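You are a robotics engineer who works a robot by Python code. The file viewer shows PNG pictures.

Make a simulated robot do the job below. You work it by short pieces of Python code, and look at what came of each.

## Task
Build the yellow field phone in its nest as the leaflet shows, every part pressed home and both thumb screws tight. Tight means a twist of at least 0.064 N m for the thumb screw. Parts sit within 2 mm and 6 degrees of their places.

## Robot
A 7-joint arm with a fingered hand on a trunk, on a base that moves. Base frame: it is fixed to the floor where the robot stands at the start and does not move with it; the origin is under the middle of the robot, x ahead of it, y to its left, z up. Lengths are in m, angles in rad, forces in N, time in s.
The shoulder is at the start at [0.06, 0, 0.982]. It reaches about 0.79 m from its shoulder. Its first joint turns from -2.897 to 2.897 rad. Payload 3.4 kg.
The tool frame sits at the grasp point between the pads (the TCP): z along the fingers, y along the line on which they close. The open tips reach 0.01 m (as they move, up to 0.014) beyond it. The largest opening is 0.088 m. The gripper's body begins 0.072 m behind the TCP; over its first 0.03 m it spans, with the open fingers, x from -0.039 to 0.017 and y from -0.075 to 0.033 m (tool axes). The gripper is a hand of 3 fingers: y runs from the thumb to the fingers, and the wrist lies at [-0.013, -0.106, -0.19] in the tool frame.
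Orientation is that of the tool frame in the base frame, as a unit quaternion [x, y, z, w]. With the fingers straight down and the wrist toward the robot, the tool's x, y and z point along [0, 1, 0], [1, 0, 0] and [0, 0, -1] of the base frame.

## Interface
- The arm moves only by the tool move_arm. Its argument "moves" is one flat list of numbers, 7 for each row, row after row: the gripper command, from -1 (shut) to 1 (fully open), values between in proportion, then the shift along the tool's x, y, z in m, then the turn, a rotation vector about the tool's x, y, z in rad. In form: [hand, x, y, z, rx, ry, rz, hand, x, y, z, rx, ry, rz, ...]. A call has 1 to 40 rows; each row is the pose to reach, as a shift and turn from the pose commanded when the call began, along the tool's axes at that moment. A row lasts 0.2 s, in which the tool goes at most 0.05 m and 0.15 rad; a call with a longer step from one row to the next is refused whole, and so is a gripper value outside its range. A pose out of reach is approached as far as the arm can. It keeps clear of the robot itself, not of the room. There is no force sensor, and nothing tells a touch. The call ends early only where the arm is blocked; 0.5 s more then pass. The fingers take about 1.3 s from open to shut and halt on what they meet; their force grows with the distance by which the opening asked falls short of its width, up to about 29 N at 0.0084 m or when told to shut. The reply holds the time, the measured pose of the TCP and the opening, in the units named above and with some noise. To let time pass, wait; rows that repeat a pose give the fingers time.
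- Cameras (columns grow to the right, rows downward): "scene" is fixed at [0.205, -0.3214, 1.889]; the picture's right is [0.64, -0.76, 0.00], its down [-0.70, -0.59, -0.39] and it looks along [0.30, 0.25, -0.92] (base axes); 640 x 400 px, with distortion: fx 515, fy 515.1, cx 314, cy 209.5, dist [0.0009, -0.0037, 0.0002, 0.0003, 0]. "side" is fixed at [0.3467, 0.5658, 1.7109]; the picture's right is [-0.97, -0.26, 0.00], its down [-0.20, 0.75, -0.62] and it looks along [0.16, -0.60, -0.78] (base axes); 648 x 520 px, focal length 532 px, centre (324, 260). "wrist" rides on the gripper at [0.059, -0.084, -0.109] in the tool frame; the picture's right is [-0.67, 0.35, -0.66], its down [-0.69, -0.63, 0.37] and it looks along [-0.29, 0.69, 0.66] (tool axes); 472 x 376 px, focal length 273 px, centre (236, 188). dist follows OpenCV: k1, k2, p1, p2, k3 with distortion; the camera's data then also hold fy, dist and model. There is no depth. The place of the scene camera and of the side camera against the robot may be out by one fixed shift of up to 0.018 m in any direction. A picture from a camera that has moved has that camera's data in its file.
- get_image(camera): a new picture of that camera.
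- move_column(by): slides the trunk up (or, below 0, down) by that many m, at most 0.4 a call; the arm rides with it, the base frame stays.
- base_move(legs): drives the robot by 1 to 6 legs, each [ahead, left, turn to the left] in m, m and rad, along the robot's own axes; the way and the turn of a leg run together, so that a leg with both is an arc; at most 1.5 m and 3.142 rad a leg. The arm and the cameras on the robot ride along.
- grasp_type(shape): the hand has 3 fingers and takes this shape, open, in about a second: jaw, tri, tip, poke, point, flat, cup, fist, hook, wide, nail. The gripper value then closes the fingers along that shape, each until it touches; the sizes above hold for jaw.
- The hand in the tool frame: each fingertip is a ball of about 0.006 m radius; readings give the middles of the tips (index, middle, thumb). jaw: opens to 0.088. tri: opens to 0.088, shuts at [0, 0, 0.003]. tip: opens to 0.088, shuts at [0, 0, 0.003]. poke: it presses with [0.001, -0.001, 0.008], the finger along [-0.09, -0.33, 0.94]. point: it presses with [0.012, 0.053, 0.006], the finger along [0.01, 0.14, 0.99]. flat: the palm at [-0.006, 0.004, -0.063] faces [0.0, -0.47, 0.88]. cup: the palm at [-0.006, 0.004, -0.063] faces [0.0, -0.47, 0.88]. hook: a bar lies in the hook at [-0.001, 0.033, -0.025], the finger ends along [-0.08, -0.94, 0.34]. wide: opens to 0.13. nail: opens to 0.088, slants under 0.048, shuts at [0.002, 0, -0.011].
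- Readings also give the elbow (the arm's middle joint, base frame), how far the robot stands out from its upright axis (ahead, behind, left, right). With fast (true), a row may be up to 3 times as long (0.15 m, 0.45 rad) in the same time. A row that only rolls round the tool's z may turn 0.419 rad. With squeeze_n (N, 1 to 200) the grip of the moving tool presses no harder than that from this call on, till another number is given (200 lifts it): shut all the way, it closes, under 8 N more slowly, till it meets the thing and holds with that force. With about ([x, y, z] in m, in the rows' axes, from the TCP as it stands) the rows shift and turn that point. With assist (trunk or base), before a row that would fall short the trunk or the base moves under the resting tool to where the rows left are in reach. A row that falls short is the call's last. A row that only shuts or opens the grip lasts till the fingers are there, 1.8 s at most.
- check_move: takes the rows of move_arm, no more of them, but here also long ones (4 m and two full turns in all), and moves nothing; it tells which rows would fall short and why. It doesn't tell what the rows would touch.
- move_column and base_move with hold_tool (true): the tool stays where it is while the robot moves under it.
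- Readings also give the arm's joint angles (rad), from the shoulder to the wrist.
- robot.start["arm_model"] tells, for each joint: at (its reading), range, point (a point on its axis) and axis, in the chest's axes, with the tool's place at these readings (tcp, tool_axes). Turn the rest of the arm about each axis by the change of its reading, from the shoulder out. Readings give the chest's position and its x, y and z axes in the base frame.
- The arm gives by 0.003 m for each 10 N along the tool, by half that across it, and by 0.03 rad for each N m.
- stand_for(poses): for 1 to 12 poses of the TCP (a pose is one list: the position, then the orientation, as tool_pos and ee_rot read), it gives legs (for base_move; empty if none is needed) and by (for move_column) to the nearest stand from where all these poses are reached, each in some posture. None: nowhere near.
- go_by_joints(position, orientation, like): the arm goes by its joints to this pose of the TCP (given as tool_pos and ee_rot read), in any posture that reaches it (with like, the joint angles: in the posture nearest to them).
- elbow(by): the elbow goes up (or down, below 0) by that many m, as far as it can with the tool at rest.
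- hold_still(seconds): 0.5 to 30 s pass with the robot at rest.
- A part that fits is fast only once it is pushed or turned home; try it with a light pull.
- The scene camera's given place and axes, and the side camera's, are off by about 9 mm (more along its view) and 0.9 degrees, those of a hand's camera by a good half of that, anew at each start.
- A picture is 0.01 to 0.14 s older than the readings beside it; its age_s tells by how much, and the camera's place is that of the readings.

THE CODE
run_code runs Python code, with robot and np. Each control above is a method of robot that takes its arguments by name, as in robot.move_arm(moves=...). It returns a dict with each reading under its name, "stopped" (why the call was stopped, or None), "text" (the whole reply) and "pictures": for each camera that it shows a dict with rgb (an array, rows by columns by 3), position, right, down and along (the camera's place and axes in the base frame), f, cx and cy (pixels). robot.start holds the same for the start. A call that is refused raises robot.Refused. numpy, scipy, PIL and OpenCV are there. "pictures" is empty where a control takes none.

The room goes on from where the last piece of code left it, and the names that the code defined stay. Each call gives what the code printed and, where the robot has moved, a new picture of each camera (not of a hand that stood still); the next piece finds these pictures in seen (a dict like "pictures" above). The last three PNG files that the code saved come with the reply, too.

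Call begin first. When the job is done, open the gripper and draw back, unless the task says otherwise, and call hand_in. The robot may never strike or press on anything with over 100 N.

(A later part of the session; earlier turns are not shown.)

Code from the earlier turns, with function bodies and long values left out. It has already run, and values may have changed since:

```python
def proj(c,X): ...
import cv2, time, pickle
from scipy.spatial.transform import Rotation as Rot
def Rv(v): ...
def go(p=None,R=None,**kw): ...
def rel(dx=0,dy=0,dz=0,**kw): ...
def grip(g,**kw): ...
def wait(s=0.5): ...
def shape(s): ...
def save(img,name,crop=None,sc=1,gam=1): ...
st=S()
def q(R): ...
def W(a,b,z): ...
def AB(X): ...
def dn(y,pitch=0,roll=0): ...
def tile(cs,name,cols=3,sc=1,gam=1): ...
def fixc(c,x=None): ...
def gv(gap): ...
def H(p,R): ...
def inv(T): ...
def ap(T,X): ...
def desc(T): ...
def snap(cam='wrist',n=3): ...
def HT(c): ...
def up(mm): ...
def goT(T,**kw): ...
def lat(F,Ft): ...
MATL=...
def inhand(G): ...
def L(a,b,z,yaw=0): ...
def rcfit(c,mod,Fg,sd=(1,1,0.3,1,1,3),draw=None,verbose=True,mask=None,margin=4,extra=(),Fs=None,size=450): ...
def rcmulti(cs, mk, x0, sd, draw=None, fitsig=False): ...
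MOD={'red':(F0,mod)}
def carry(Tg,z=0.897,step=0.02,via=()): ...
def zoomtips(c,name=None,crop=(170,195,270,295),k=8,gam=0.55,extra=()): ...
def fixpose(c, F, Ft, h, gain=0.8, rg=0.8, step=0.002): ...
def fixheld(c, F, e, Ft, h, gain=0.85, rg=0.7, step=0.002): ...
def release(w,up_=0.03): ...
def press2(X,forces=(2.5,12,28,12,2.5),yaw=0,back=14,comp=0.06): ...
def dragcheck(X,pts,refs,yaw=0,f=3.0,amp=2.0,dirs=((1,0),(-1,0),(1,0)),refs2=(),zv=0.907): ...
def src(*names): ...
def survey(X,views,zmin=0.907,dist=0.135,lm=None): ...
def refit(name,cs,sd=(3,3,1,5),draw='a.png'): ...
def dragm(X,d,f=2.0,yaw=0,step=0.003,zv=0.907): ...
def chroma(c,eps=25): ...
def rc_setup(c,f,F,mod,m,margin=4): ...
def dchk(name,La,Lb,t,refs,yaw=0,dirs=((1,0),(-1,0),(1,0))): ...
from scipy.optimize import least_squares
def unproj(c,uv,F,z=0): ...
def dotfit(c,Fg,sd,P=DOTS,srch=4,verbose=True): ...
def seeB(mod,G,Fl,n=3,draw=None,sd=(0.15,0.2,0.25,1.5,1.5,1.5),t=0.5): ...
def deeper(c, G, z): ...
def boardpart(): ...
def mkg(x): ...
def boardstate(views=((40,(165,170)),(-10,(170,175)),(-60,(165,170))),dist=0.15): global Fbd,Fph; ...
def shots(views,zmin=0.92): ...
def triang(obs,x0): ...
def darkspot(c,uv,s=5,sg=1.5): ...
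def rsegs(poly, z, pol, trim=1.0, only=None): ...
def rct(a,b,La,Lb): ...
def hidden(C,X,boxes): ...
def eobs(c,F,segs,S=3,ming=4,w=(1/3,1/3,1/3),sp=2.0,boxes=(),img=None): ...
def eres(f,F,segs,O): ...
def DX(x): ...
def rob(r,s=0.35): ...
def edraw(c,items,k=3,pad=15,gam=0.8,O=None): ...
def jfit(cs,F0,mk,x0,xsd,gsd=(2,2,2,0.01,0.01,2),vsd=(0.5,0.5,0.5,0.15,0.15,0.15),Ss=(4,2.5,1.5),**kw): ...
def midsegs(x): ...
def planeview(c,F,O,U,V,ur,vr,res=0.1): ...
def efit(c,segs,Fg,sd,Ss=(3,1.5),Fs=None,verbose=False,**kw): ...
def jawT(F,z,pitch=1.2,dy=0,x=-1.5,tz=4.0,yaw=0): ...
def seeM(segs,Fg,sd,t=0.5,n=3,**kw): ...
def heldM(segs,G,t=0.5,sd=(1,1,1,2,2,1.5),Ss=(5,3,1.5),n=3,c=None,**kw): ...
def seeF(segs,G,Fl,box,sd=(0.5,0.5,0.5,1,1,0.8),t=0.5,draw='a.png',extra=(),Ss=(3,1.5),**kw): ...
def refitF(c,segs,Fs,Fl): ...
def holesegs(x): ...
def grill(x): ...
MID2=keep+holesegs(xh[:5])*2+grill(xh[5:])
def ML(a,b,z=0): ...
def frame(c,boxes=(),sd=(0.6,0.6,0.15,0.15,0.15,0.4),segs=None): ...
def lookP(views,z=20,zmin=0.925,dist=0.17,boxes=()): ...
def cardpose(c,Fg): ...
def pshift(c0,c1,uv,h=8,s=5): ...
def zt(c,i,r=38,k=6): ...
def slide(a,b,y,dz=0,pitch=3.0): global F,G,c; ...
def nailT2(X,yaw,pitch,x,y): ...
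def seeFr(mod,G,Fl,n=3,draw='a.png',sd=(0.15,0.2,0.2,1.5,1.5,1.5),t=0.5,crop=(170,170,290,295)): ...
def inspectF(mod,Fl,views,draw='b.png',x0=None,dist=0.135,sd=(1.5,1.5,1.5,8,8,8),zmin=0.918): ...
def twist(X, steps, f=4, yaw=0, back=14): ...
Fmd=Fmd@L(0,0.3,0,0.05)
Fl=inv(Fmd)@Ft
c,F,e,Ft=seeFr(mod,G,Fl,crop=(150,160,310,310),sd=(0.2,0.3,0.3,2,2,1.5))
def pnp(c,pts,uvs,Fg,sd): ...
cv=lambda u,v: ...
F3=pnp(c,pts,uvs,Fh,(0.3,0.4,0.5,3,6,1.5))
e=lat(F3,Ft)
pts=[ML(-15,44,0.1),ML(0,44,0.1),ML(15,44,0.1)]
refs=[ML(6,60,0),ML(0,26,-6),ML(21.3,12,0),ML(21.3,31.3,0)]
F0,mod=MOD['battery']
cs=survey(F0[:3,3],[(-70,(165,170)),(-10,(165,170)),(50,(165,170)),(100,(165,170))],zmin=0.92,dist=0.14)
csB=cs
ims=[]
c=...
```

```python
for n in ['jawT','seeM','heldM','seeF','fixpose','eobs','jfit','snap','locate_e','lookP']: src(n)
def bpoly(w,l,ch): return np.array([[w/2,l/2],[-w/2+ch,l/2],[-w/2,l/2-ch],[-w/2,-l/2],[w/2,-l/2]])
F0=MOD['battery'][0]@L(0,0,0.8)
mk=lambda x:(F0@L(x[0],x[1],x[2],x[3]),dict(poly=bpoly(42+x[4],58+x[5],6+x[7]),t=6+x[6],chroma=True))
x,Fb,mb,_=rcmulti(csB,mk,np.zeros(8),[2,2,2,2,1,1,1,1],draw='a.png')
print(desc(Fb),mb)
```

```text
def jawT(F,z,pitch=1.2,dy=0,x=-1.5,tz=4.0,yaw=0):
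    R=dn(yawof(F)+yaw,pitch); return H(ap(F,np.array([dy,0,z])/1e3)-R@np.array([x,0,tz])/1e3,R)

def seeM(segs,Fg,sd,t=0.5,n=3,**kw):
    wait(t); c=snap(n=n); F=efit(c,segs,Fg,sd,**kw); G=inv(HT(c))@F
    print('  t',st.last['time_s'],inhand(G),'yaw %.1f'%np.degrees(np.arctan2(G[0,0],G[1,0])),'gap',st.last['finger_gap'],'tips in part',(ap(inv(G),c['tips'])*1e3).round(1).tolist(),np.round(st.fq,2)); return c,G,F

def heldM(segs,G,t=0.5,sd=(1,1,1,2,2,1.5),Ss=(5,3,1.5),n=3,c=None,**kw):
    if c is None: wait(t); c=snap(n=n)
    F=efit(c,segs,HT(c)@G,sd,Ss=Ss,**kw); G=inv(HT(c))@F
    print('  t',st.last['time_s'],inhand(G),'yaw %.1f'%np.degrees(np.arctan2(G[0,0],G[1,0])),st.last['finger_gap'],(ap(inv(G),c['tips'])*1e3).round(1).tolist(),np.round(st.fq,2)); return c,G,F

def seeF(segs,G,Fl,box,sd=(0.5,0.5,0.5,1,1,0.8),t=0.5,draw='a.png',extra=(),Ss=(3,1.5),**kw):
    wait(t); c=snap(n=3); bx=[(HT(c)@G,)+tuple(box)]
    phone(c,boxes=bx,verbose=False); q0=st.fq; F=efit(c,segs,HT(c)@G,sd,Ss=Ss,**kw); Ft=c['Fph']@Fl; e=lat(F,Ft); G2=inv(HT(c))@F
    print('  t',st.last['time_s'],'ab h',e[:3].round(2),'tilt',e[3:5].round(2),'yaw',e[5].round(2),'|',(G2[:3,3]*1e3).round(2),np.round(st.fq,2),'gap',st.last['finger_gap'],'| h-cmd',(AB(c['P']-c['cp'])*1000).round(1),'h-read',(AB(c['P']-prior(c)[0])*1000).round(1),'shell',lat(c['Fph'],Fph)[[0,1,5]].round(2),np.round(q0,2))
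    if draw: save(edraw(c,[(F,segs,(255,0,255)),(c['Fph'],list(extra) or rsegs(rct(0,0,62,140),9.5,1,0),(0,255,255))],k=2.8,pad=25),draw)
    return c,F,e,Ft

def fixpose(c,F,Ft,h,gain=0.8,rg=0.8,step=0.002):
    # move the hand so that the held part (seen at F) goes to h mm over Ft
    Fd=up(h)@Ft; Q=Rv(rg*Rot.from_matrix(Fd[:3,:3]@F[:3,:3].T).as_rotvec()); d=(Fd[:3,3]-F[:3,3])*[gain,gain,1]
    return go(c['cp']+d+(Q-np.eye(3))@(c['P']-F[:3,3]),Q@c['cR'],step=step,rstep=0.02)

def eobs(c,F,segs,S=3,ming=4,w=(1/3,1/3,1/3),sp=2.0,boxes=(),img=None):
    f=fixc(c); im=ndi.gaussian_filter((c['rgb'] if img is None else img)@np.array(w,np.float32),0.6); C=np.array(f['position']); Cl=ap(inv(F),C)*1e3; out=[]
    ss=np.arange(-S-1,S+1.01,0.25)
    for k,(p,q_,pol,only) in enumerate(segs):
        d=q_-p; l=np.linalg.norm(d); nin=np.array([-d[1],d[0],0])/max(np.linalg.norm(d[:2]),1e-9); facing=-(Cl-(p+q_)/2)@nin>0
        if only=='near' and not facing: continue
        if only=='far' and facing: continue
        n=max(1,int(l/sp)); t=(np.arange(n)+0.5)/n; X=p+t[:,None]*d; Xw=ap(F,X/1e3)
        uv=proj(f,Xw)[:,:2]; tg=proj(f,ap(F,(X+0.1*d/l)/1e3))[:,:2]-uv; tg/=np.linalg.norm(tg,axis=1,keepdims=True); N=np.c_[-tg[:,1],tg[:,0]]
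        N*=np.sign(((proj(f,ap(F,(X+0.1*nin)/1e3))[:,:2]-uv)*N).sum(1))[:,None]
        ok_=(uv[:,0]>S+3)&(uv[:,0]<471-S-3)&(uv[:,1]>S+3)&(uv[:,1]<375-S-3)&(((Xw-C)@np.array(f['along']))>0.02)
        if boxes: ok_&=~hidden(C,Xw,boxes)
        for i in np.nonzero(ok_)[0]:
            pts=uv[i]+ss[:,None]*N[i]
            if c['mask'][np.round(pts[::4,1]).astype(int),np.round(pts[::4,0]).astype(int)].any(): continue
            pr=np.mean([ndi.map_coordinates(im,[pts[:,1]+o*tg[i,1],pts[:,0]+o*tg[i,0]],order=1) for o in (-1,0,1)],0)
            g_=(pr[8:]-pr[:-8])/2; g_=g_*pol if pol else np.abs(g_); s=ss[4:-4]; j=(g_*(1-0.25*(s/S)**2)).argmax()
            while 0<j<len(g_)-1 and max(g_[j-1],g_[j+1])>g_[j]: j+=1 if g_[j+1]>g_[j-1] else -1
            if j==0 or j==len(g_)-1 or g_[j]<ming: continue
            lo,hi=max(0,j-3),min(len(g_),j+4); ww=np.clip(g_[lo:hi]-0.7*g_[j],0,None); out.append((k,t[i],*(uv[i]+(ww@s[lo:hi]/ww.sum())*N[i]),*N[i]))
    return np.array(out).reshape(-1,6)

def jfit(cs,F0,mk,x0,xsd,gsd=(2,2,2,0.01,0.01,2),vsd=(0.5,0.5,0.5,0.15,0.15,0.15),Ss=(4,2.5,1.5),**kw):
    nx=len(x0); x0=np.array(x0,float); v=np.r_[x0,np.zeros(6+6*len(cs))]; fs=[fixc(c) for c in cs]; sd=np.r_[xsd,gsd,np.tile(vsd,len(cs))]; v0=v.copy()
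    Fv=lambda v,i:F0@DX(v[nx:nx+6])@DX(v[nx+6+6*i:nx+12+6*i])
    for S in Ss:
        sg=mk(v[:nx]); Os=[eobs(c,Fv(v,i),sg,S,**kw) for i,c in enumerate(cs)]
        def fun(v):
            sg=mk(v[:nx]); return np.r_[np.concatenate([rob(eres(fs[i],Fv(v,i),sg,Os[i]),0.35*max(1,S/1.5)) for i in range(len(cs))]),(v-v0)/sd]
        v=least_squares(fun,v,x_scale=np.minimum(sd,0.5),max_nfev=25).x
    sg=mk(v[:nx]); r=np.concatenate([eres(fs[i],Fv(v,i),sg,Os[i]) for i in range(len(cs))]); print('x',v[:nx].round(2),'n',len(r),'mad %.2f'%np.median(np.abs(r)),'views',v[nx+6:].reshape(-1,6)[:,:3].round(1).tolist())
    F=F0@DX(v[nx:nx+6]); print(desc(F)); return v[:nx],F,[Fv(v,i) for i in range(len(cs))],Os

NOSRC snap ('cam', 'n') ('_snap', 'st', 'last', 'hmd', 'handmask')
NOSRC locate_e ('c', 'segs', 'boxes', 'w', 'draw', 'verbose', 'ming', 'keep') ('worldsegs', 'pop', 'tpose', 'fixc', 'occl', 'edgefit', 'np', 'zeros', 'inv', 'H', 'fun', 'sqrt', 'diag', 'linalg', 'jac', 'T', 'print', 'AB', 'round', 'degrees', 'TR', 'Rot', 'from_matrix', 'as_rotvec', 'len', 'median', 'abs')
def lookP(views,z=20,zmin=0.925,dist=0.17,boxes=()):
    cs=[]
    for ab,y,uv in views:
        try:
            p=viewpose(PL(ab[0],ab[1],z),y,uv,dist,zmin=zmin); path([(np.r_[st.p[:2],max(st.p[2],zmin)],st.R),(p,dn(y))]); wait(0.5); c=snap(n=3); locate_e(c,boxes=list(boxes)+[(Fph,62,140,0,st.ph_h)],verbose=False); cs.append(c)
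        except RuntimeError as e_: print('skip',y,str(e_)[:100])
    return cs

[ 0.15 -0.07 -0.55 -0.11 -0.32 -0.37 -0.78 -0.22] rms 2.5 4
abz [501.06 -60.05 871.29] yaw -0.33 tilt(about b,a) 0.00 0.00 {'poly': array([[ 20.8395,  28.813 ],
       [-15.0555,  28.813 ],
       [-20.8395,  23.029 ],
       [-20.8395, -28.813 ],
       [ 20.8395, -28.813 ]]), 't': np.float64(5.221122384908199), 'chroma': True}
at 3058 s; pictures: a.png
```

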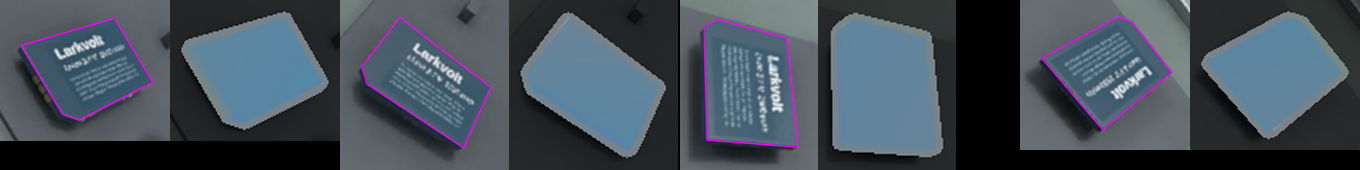

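```python
from scipy import ndimage as ndi
def _grid(box,res): 
    aa,bb=np.meshgrid(np.arange(box[0],box[1]+1e-6,res),np.arange(box[3],box[2]-1e-6,-res)); return np.stack([aa,bb,0*aa],-1)
def _samp(c,F,X,im,f=None):
    uv=proj(f or fixc(c),ap(F,X.reshape(-1,3)/1e3))[:,:2]
    return ndi.map_coordinates(im,[uv[:,1],uv[:,0]],order=1,mode='nearest').reshape(X.shape[:2]),uv
def _hp(I,w,s1,s2):
    g=lambda A,s:ndi.gaussian_filter(A*w,s)/np.maximum(ndi.gaussian_filter(w,s),1e-3)
    return (g(I,s1)-g(I,s2))*w
def _lum(c): return np.log(c['rgb'].mean(2).astype(np.float32)+25)
def _valid(c,F,X,boxes=()):
    f=fixc(c); uv=proj(f,ap(F,X.reshape(-1,3)/1e3))[:,:2]; ok=(uv[:,0]>2)&(uv[:,0]<469)&(uv[:,1]>2)&(uv[:,1]<373)
    m=ndi.binary_dilation(c['mask'],iterations=2); u=np.clip(uv.round().astype(int),0,[471,375]); ok&=~m[u[:,1],u[:,0]]
    if boxes: ok&=~hidden(np.array(f['position']),ap(F,X.reshape(-1,3)/1e3),boxes)
    return ok.reshape(X.shape[:2]).astype(float)
def mktex(cs,Fs,box,res=0.4):
    X=_grid(box,res); S=0;Wt=0
    for c,F in zip(cs,Fs):
        w=_valid(c,F,X); S=S+_hp(_samp(c,F,X,_lum(c))[0],w,0.1,8/res*0.4); Wt=Wt+w
    return dict(X=X,T=S/np.maximum(Wt,1),w=(Wt>0).astype(float),res=res)
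def texfit(c,tex,Fg,sd,scales=(1.6,0.8,0.45),Fs=None,boxes=()):
    f=fixc(c); im=_lum(c); sd=np.array(sd,float); X=tex['X']; res=tex['res']; x=np.zeros(6)
    if Fs is not None: D=inv(Fg)@Fs; x=np.r_[D[:3,3]*1e3,np.degrees(Rot.from_matrix(D[:3,:3]).as_rotvec())]
    for s in scales:
        w=_valid(c,Fg@DX(x),X,boxes)*tex['w']; k=max(1,int(s/res*1.2)); T=_hp(tex['T'],w,s/res,3*s/res)[::k,::k].ravel()
        if w.sum()<50: print('texfit: nothing'); st.fq=(0,0); return Fg
        T=T/np.linalg.norm(T); neff=w.sum()*res**2/(2.5*s)**2/4
        def fun(x):
            I=_hp(_samp(c,Fg@DX(x),X,im,f)[0],w,s/res,3*s/res)[::k,::k].ravel(); I=I/np.linalg.norm(I)
            return np.r_[(I-T)*np.sqrt(neff)/0.45,x/sd]
        r=least_squares(fun,x,x_scale=np.minimum(sd,0.5),diff_step=None,jac='2-point',max_nfev=15) if False else least_squares(fun,x,jac=lambda x:np.array([(fun(x+0.03*e)-fun(x-0.03*e))/0.06 for e in np.eye(6)]).T,x_scale=np.minimum(sd,0.5),max_nfev=12)
        x=r.x
    st.fq=(round(w.mean(),2),round(1-0.5*np.sum((r.fun[:-6]*0.45)**2)/neff,2)); st.sdx=np.sqrt(np.diag(np.linalg.inv(r.jac.T@r.jac)))
    return Fg@DX(x)
import time; t0=time.time()
mb=dict(mb,t=5.6)
Fs=[rcfit(c,mb,Fb,sd=(1,1,0.05,0.02,0.02,1),verbose=False) for c in csB]; print([lat(F,Fb)[[0,1,5]].round(2) for F in Fs])
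box=(-18.5,18.5,-26,21)
for dz in (0,0.3,0.6,0.9,1.2):
    Fz=[F@L(0,0,dz) for F in Fs]; tex=mktex(csB,Fz,box); print(dz,np.std(ndi.gaussian_filter(tex['T'],0.5)).round(4))
print(time.time()-t0)
```

```text
[array([ 0.03, -0.14, -0.13]), array([0.1 , 0.  , 0.33]), array([ 0.04,  0.18, -0.37]), array([ 0.09,  0.11, -0.11])]
0 0.1445
0.3 0.1476
0.6 0.1481
0.9 0.1461
1.2 0.142
4.833997011184692
at 3058 s; pictures: none, as the robot has not moved
```

```python
Fz=[F@L(0,0,0.5) for F in Fs]; tex=mktex(csB,Fz,box)
Fz2=[texfit(c,tex,F,(0.5,0.5,0.05,0.02,0.02,0.5),scales=(0.8,0.45)) for c,F in zip(csB,Fz)]; print([lat(a,b)[[0,1,5]].round(2) for a,b in zip(Fz2,Fz)],st.fq)
texB=mktex(csB,Fz2,box); Fb=Fb@L(0,0,0.5); mb=dict(poly=bpoly(42,58,6),t=6.0,chroma=True); MOD['battery']=(Fb,mb)
for c in csB:
    F=texfit(c,texB,Fb,(2,2,2,3,3,2)); print(lat(F,Fb).round(2),st.fq,st.sdx.round(2))
save(cv2.resize(np.clip(128+texB['T']*300,0,255).astype(np.uint8),None,fx=5,fy=5,interpolation=cv2.INTER_CUBIC)[...,None].repeat(3,2),'t.png')
go(np.r_[st.p[:2],0.93],dn(40)); shape('jaw'); grip(gv(0.054),squeeze_n=200)
Tg=jawT(Fb,-2.2,pitch=1.2,x=-1.5,tz=3.3)
carry(up(12)@Tg,0.93,0.04); wait(0.5); c=snap(n=3)
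F=texfit(c,texB,Fb,(2,2,1,0.5,0.5,1)); G=inv(HT(c))@F; print(lat(F,Fb).round(2),st.fq,inhand(G),(ap(inv(G),c['tips'])*1e3).round(1).tolist())
zoomtips(c,'a.png',crop=(100,110,340,340),k=4,gam=0.7,extra=[(F,mb)])
```

```text
[array([0.51, 0.02, 0.22]), array([ 0.17,  0.18, -0.32]), array([-0.19,  0.  ,  0.29]), array([-0.46, -0.3 ,  0.13])] (np.float64(1.0), np.float64(0.94))
[ 0.43  0.29  0.58 -0.06 -0.01  0.1 ] (np.float64(1.0), np.float64(0.97)) [0.08 0.26 0.36 0.29 0.35 0.12]
[ 0.61  0.12 -0.45 -0.03 -0.26 -0.01] (np.float64(1.0), np.float64(0.95)) [0.26 0.07 0.35 0.3  0.25 0.2 ]
[ 0.1   0.42 -0.49  0.25 -0.19  0.02] (np.float64(1.0), np.float64(0.96)) [0.22 0.21 0.41 0.25 0.31 0.13]
[-0.4   0.01 -0.27  0.18  0.37  0.04] (np.float64(1.0), np.float64(0.97)) [0.03 0.26 0.33 0.27 0.35 0.1 ]
[-0.09  0.53  0.33  0.16 -0.13  0.09] (np.float64(0.7), np.float64(0.93)) in hand xyz [-0.75 -0.61 13.31] tilt about y 0.2 about x 0.8 [[33.9, 6.0, 11.0], [32.6, -7.7, 10.4], [-33.1, 0.8, 9.9]]
at 3067 s; pictures: scene, wrist, side, t.png, a.png
```

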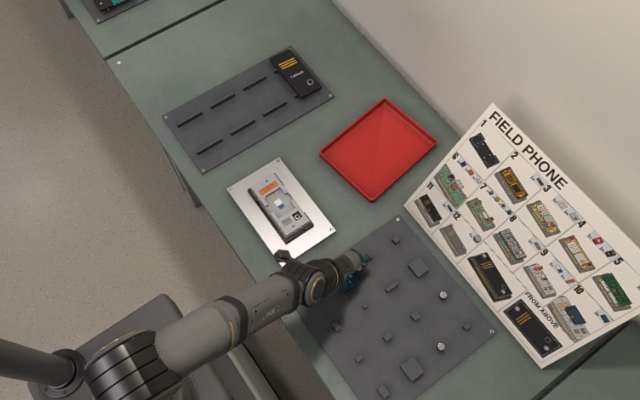

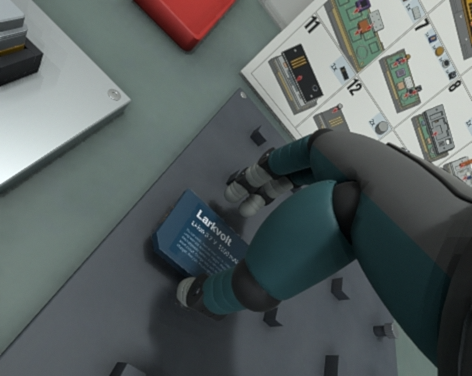

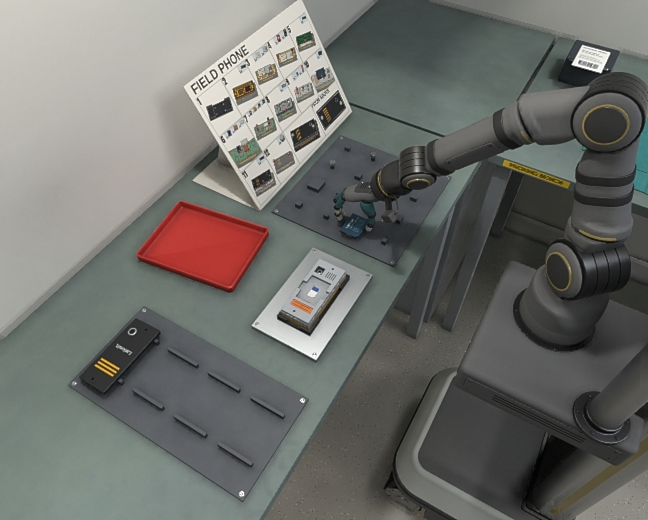

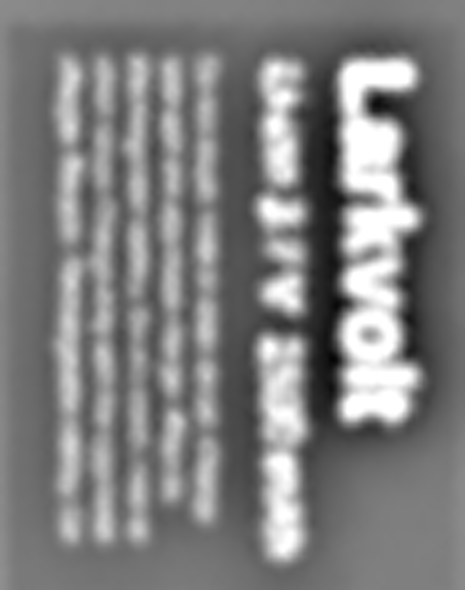

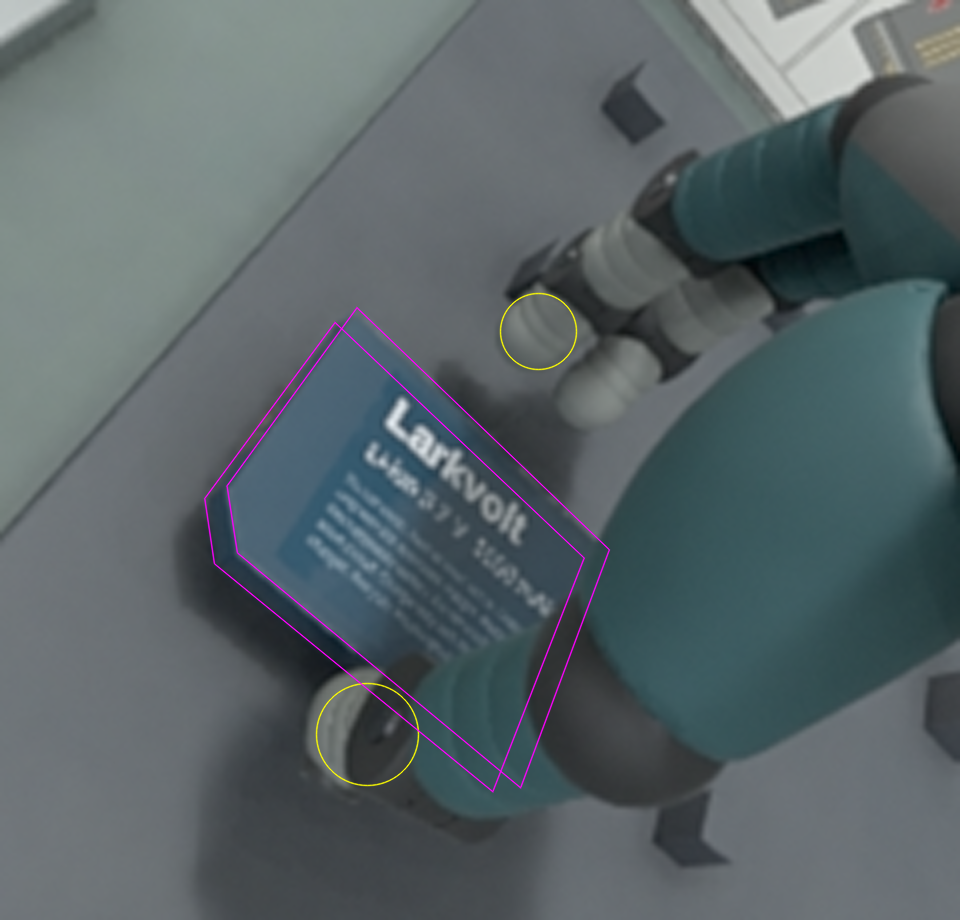

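```python
def seeT(tex,Fg,sd,t=0.5,n=3,**kw):
    wait(t); c=snap(n=n); F=texfit(c,tex,Fg,sd,**kw); G=inv(HT(c))@F
    print('  t',st.last['time_s'],inhand(G),'yaw %.2f'%np.degrees(np.arctan2(G[0,0],G[1,0])),'gap',st.last['finger_gap'],'tips',(ap(inv(G),c['tips'])*1e3).round(1).tolist(),np.round(st.fq,2)); return c,G,F
def heldT(tex,G,t=0.5,sd=(1,1,1,2,2,1.5),n=3,c=None,**kw):
    if c is None: wait(t); c=snap(n=n)
    F=texfit(c,tex,HT(c)@G,sd,**kw); G=inv(HT(c))@F
    print('  t',st.last['time_s'],inhand(G),'yaw %.2f'%np.degrees(np.arctan2(G[0,0],G[1,0])),st.last['finger_gap'],(ap(inv(G),c['tips'])*1e3).round(1).tolist(),np.round(st.fq,2)); return c,G,F
Tg=jawT(Fb,-2.2,pitch=0.5,x=-1.5,tz=3.3)
grip(gv(0.050),squeeze_n=200)
goT(up(0)@Tg,step=0.003); c,G,F=seeT(texB,Fb,(1,1,0.7,0.4,0.4,0.7))
zoomtips(c,'a.png',crop=(100,110,340,340),k=4,gam=0.7,extra=[(F,mb)])
```

```text
t 3069.9 in hand xyz [-0.99 -1.01  0.8 ] tilt about y -0.0 about x 0.4 yaw 0.09 gap 0.0501 tips [[32.3, 5.6, -2.8], [32.4, -8.1, -1.6], [-30.0, 0.9, -1.9]] [0.61 0.92]
at 3070 s; pictures: scene, wrist, side, a.png
```

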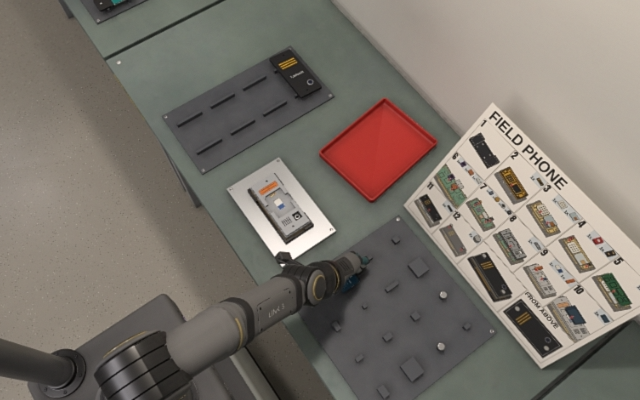

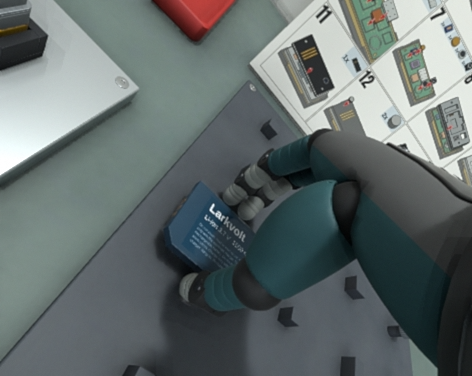

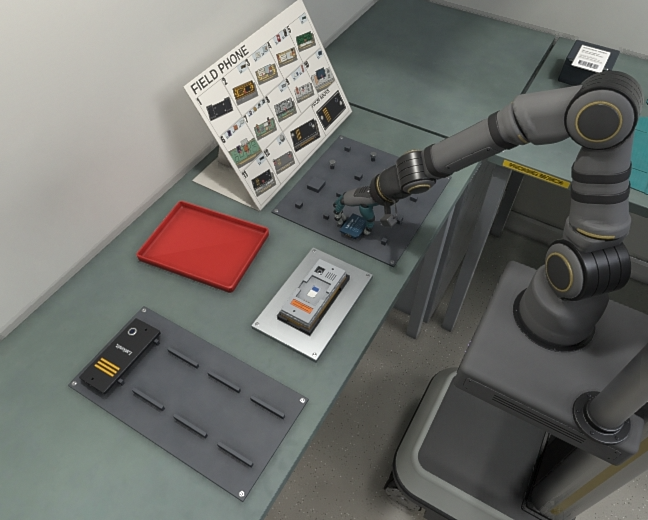

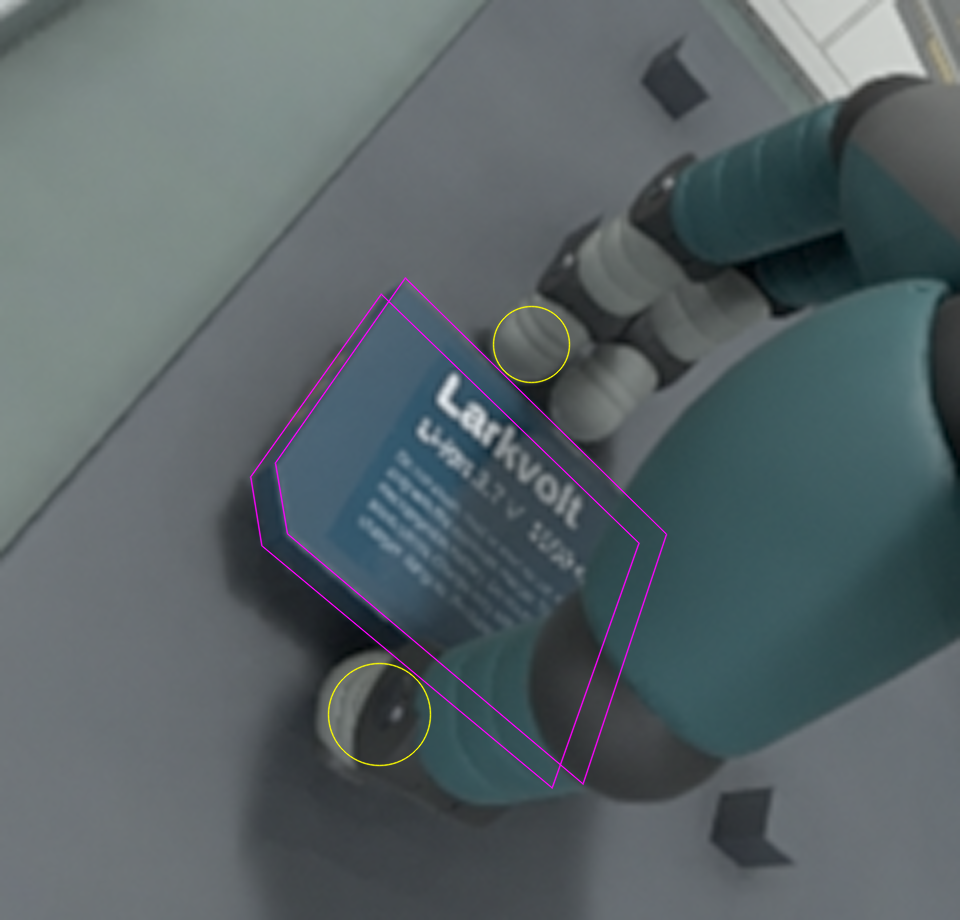

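```python
go(c['cp']+W(-1.0,0,-0.6)/1e3,step=0.002); 
grip(-1,squeeze_n=7)
c,G,F=heldT(texB,G)
rel(dz=0.005,step=0.002)
c,G,F=heldT(texB,G); c,G,F=heldT(texB,G,t=1.5)
zoomtips(c,'a.png',crop=(100,110,340,340),k=4,gam=0.7,extra=[(F,mb)])
```

```text
t 3072.2 in hand xyz [-1.06 -0.48  0.27] tilt about y 0.5 about x 0.2 yaw -0.01 0.0371 [[25.0, 6.1, -2.1], [24.7, -7.7, -2.7], [-26.0, 0.5, -3.0]] [0.49 0.92]
  t 3073.9 in hand xyz [-1.07 -0.47  0.31] tilt about y 0.4 about x 0.2 yaw 0.01 0.037 [[25.0, 6.2, -2.1], [24.7, -7.7, -2.7], [-26.0, 0.6, -3.0]] [0.49 0.92]
  t 3075.4 in hand xyz [-1.07 -0.47  0.31] tilt about y 0.5 about x 0.2 yaw 0.02 0.037 [[25.0, 6.1, -2.1], [24.7, -7.7, -2.6], [-26.0, 0.6, -3.0]] [0.49 0.91]
at 3075 s; pictures: scene, wrist, side, a.png
```

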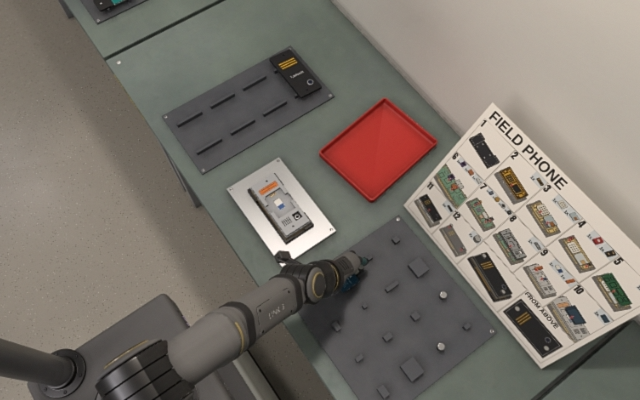

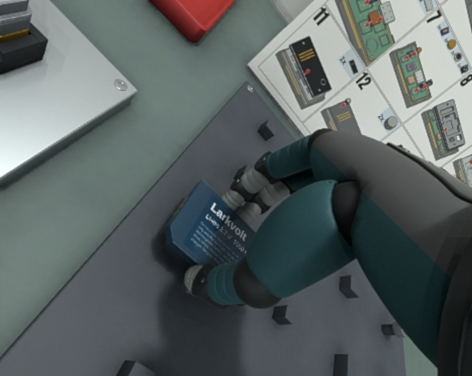

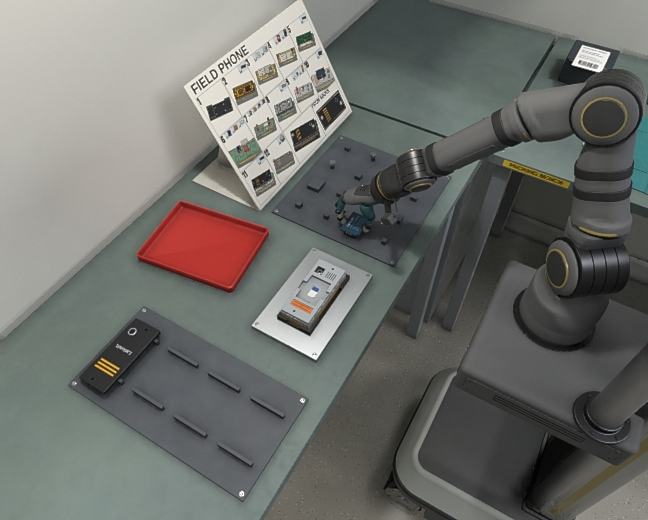

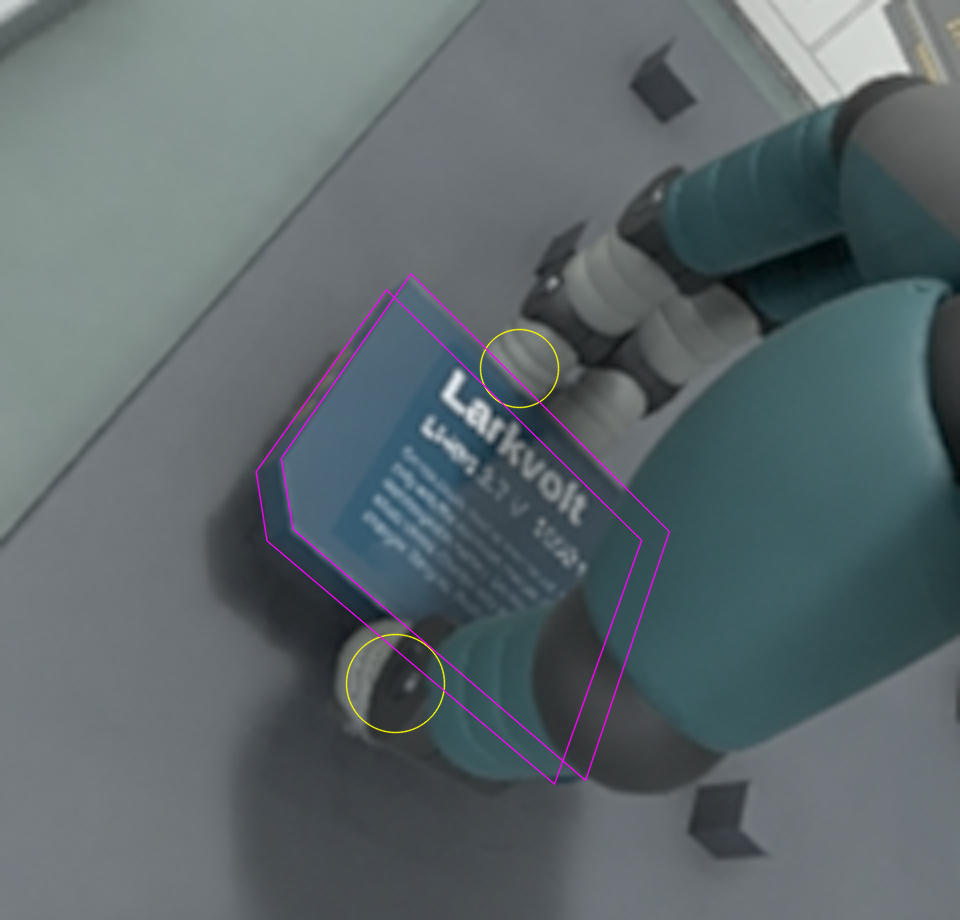

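```python
try: MATL.pop('battery')
except Exception as e_: print(e_)
def RX(d): return H(np.zeros(3),Rv(np.radians([d,0,0])))
Flb=L(0,30.55,-2.2)@RX(-11)@L(0,-29,6)
def seeTF(tex,G,Fl,box,sd=(0.3,0.3,0.3,0.7,0.7,0.6),t=0.5,draw='a.png',mod=None,segs=None,**kw):
    wait(t); c=snap(n=3); F=texfit(c,tex,HT(c)@G,sd,scales=(0.8,0.45)); q1=st.fq; G2=inv(HT(c))@F
    frame(c,boxes=[(F,)+tuple(box)],segs=segs); F=HT(c)@G2; Ft=c['Fmd']@Fl; e=lat(F,Ft)
    print('  t',st.last['time_s'],'ab h',e[:3].round(2),'tilt',e[3:5].round(2),'yaw',e[5].round(2),'|',(G2[:3,3]*1e3).round(2),np.round(q1,2),'gap',st.last['finger_gap'],'| h-cmd',(AB(c['P']-c['cp'])*1000).round(1),'frame',lat(c['Fmd'],Fmd).round(2),np.round(st.fq,2))
    if draw: save(edraw(c,[(F,rsegs(mod['poly'],0,0,0)+rsegs(mod['poly'],-mod['t'],0,0),(255,0,255)),(c['Fmd'],segs or MID2,(0,255,255))],k=3.3,pad=10),draw)
    return c,F,e,Ft
Tg=up(8)@Fmd@Flb@inv(G)
carry(Tg,0.925,0.025)
c,F,e,Ft=seeTF(texB,G,Flb,(45,61,-7,1),mod=mb)
```

```text
'str' object cannot be interpreted as an integer
  t 3081.0 ab h [ 0.26 -0.61  7.12] tilt [-0.2   0.55] yaw -0.54 | [-0.93 -0.25  0.29] [0.45 0.89] gap 0.0374 | h-cmd [ 0.2  0.3 -0.7] frame [ 0.06 -0.28  0.2   0.17  0.26  0.21] [251.     0.29]
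at 3081 s; pictures: scene, wrist, side, a.png
```

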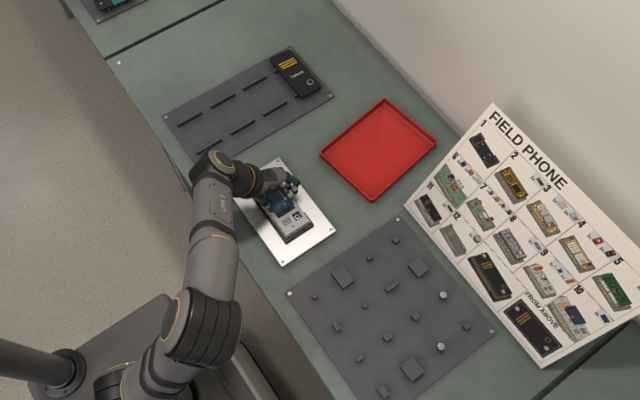

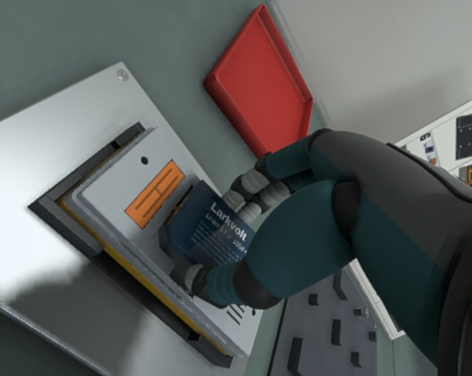

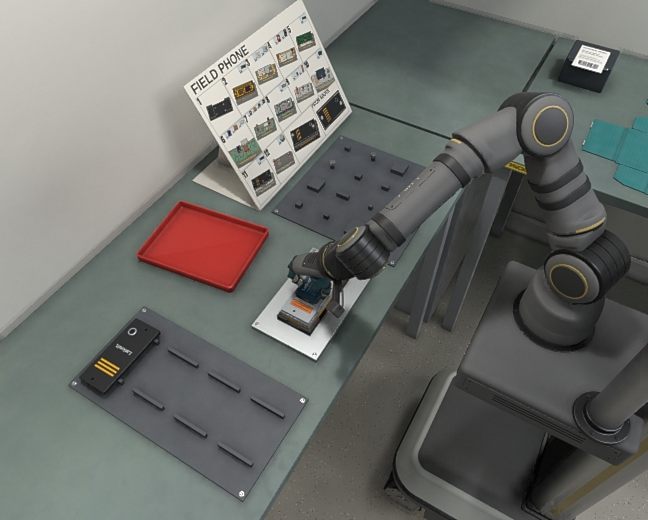

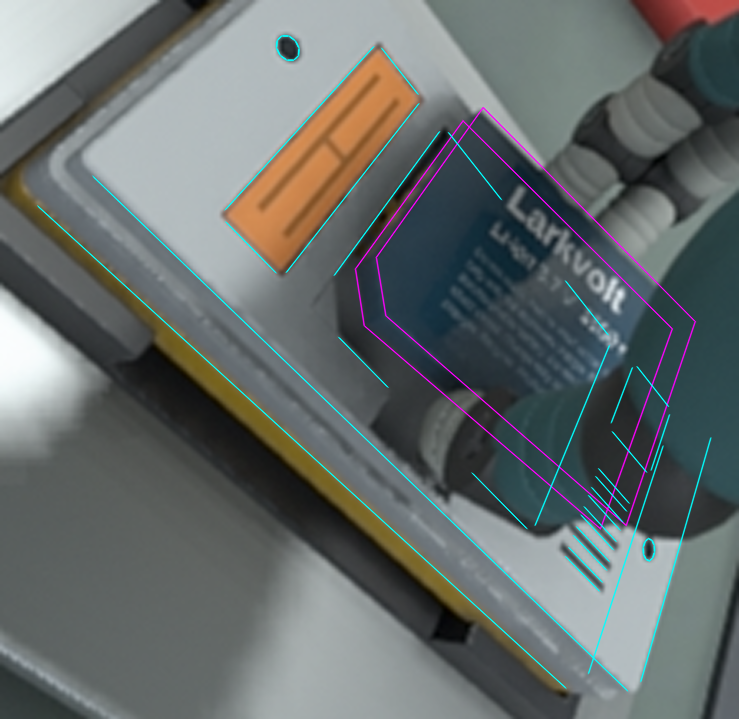

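```python
for k in ('antenna','battery'):
    if k in MATL: MATL.remove(k)
print(MATL)
KP=np.array([[21,29,-6],[-15,29,-6],[-21,23,-6],[21,-29,-6],[-21,-29,-6]])
def corners(c,F): print('   corners',(ap(inv(c['Fmd'])@F,KP/1e3)*1e3).round(2).tolist())
corners(c,F); G=inv(HT(c))@F
fixpose(c,F,Ft,3.5); c,F,e,Ft=seeTF(texB,G,Flb,(45,61,-7,1),mod=mb); corners(c,F)
```

```text
['ms0', 'ms1', 'ms2', 'ms3']
   corners [[21.47, 31.03, 4.65], [-14.53, 31.43, 4.92], [-20.58, 25.61, 6.13], [20.93, -25.86, 15.92], [-21.07, -25.39, 16.24]]
  t 3082.4 ab h [-0.13 -0.8   3.14] tilt [-0.   -0.43] yaw -0.52 | [-1.16 -0.41  0.32] [0.47 0.9 ] gap 0.0373 | h-cmd [ 0.1  0.2 -1. ] frame [ 0.   -0.3   0.2   0.18  0.26  0.21] [246.     0.31]
   corners [[21.17, 30.2, 1.23], [-14.82, 30.47, 0.9], [-20.88, 24.63, 1.99], [20.65, -26.73, 12.3], [-21.35, -26.41, 11.91]]
at 3082 s; pictures: scene, wrist, side, a.png
```

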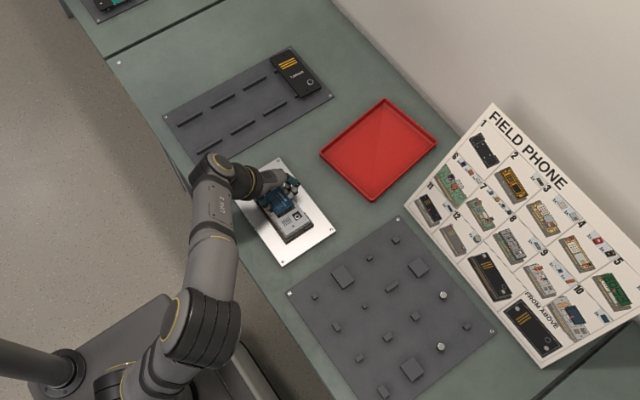

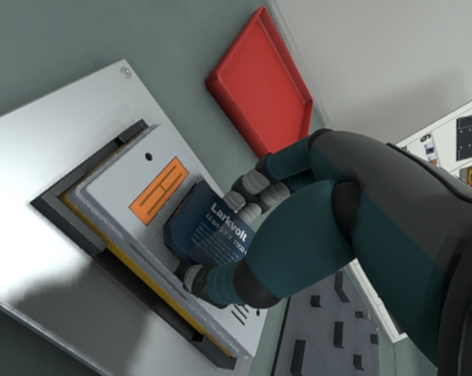

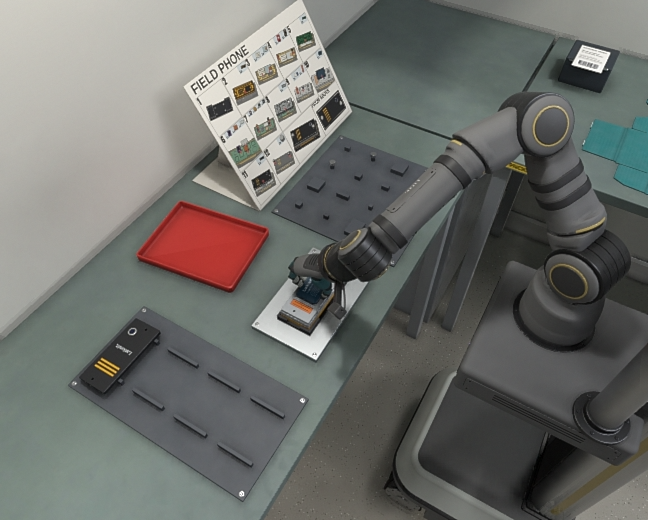

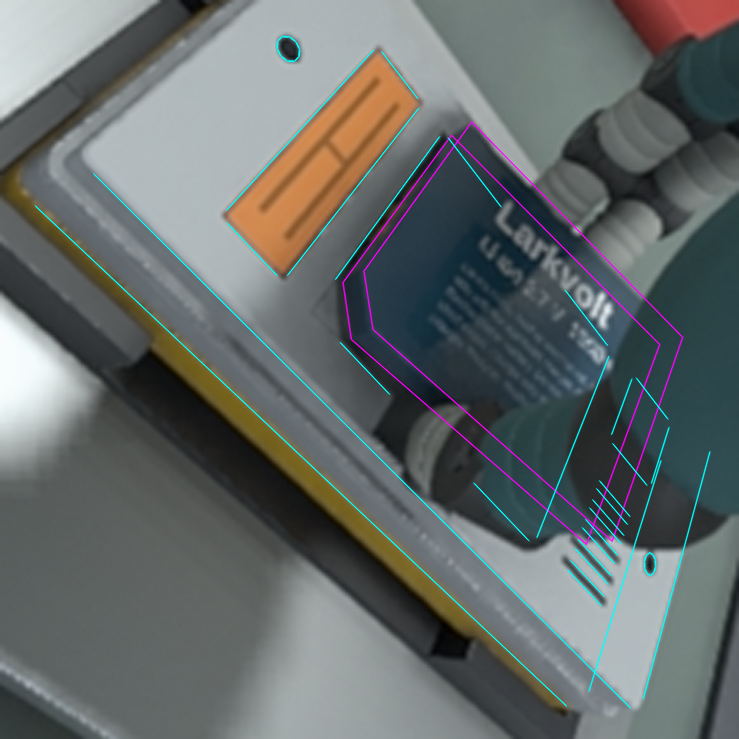

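```python
G=inv(HT(c))@F
fixpose(c,F,Ft@L(0,-0.2,0),1.5,gain=0.7,rg=0.7,step=0.0012); c,F,e,Ft=seeTF(texB,G,Flb,(45,61,-7,1),mod=mb); corners(c,F)
G=inv(HT(c))@F
fixpose(c,F,Ft,0.0,gain=0.7,rg=0.5,step=0.001); c,F,e,Ft=seeTF(texB,G,Flb,(45,61,-7,1),mod=mb); corners(c,F); print(inhand(inv(HT(c))@F))
```

```text
t 3083.6 ab h [ 0.56 -0.29  1.84] tilt [ 0.28 -0.15] yaw -0.05 | [-1.18 -0.42  0.32] [0.47 0.9 ] gap 0.0373 | h-cmd [ 0.8  0.4 -0.7] frame [ 0.05 -0.33  0.17  0.21  0.28  0.21] [248.    0.3]
   corners [[21.6, 30.67, -0.15], [-14.4, 30.68, -0.25], [-20.41, 24.79, 0.85], [21.55, -26.32, 10.64], [-20.45, -26.31, 10.53]]
  t 3084.8 ab h [-0.   -0.34  1.6 ] tilt [-0.2   0.35] yaw 0.05 | [-1.22 -0.39  0.28] [0.47 0.89] gap 0.0373 | h-cmd [0.5 0.3 1. ] frame [-0.05 -0.41  0.28  0.14  0.29  0.21] [242.     0.31]
   corners [[20.93, 30.47, -0.79], [-15.07, 30.48, -0.57], [-21.06, 24.6, 0.63], [20.99, -26.42, 10.47], [-21.01, -26.41, 10.73]]
in hand xyz [-1.22 -0.39  0.28] tilt about y 0.5 about x 0.5
at 3085 s; pictures: scene, wrist, side, a.png
```

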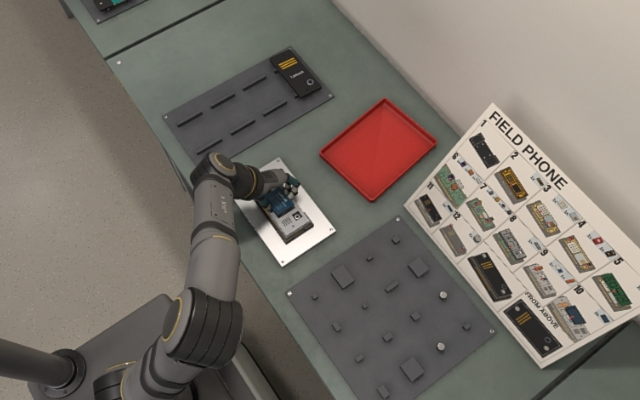

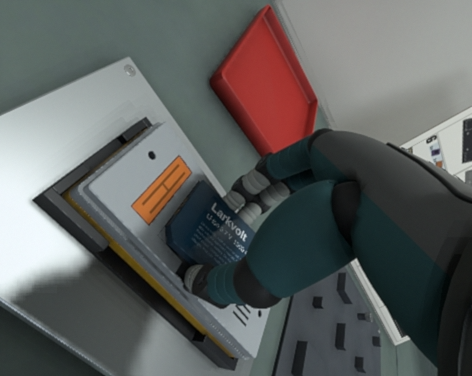

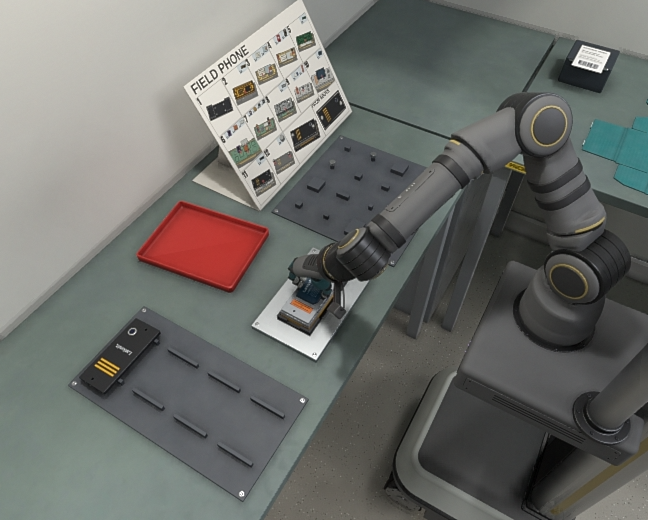

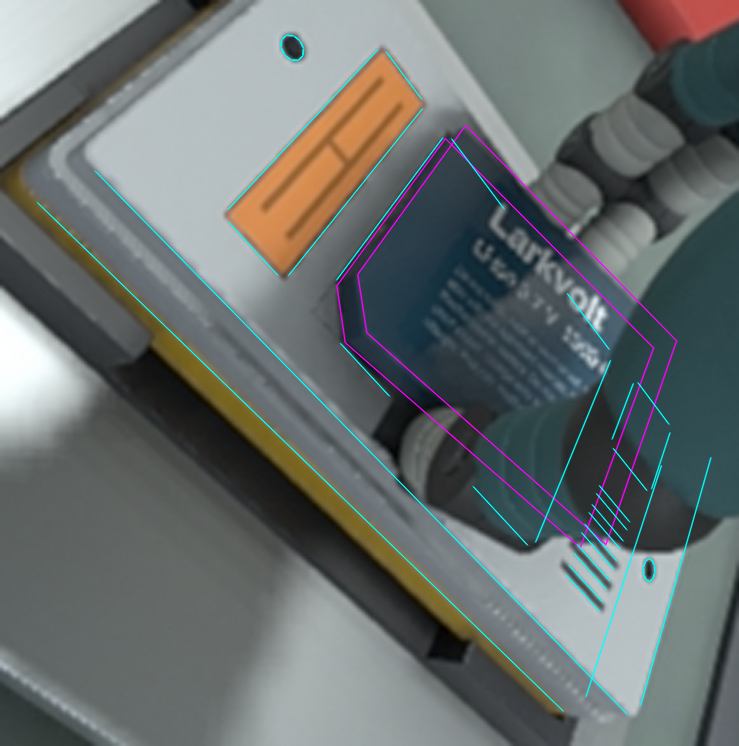

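```python
G=inv(HT(c))@F
Flb2=L(0,30.45,-2.1)@RX(-14)@L(0,-29,6)
Ft=c['Fmd']@Flb2
fixpose(c,F,Ft,0.7,gain=0.9,rg=1.0,step=0.001); c,F,e,Ft=seeTF(texB,G,Flb2,(45,61,-7,1),mod=mb); corners(c,F); print(inhand(inv(HT(c))@F),(ap(inv(c['Fmd'])@HT(c),c['tips'])*1e3).round(1).tolist())
```

```text
t 3086.5 ab h [ 0.39 -0.87 -0.09] tilt [-0.35  0.11] yaw 0.54 | [-1.65 -0.23  0.17] [0.48 0.89] gap 0.0381 | h-cmd [ 0.6 -0.1  0.1] frame [-0.09 -0.4   0.18  0.23  0.26  0.27] [240.     0.27]
   corners [[21.1, 29.69, -2.23], [-14.89, 29.38, -2.08], [-20.84, 23.51, -0.56], [21.65, -26.5, 12.15], [-20.35, -26.86, 12.33]]
in hand xyz [-1.65 -0.23  0.17] tilt about y 0.3 about x 0.9 [[24.5, 8.0, 6.8], [24.9, -4.4, 10.1], [-25.7, 2.3, 8.1]]
at 3087 s; pictures: scene, wrist, side, a.png
```

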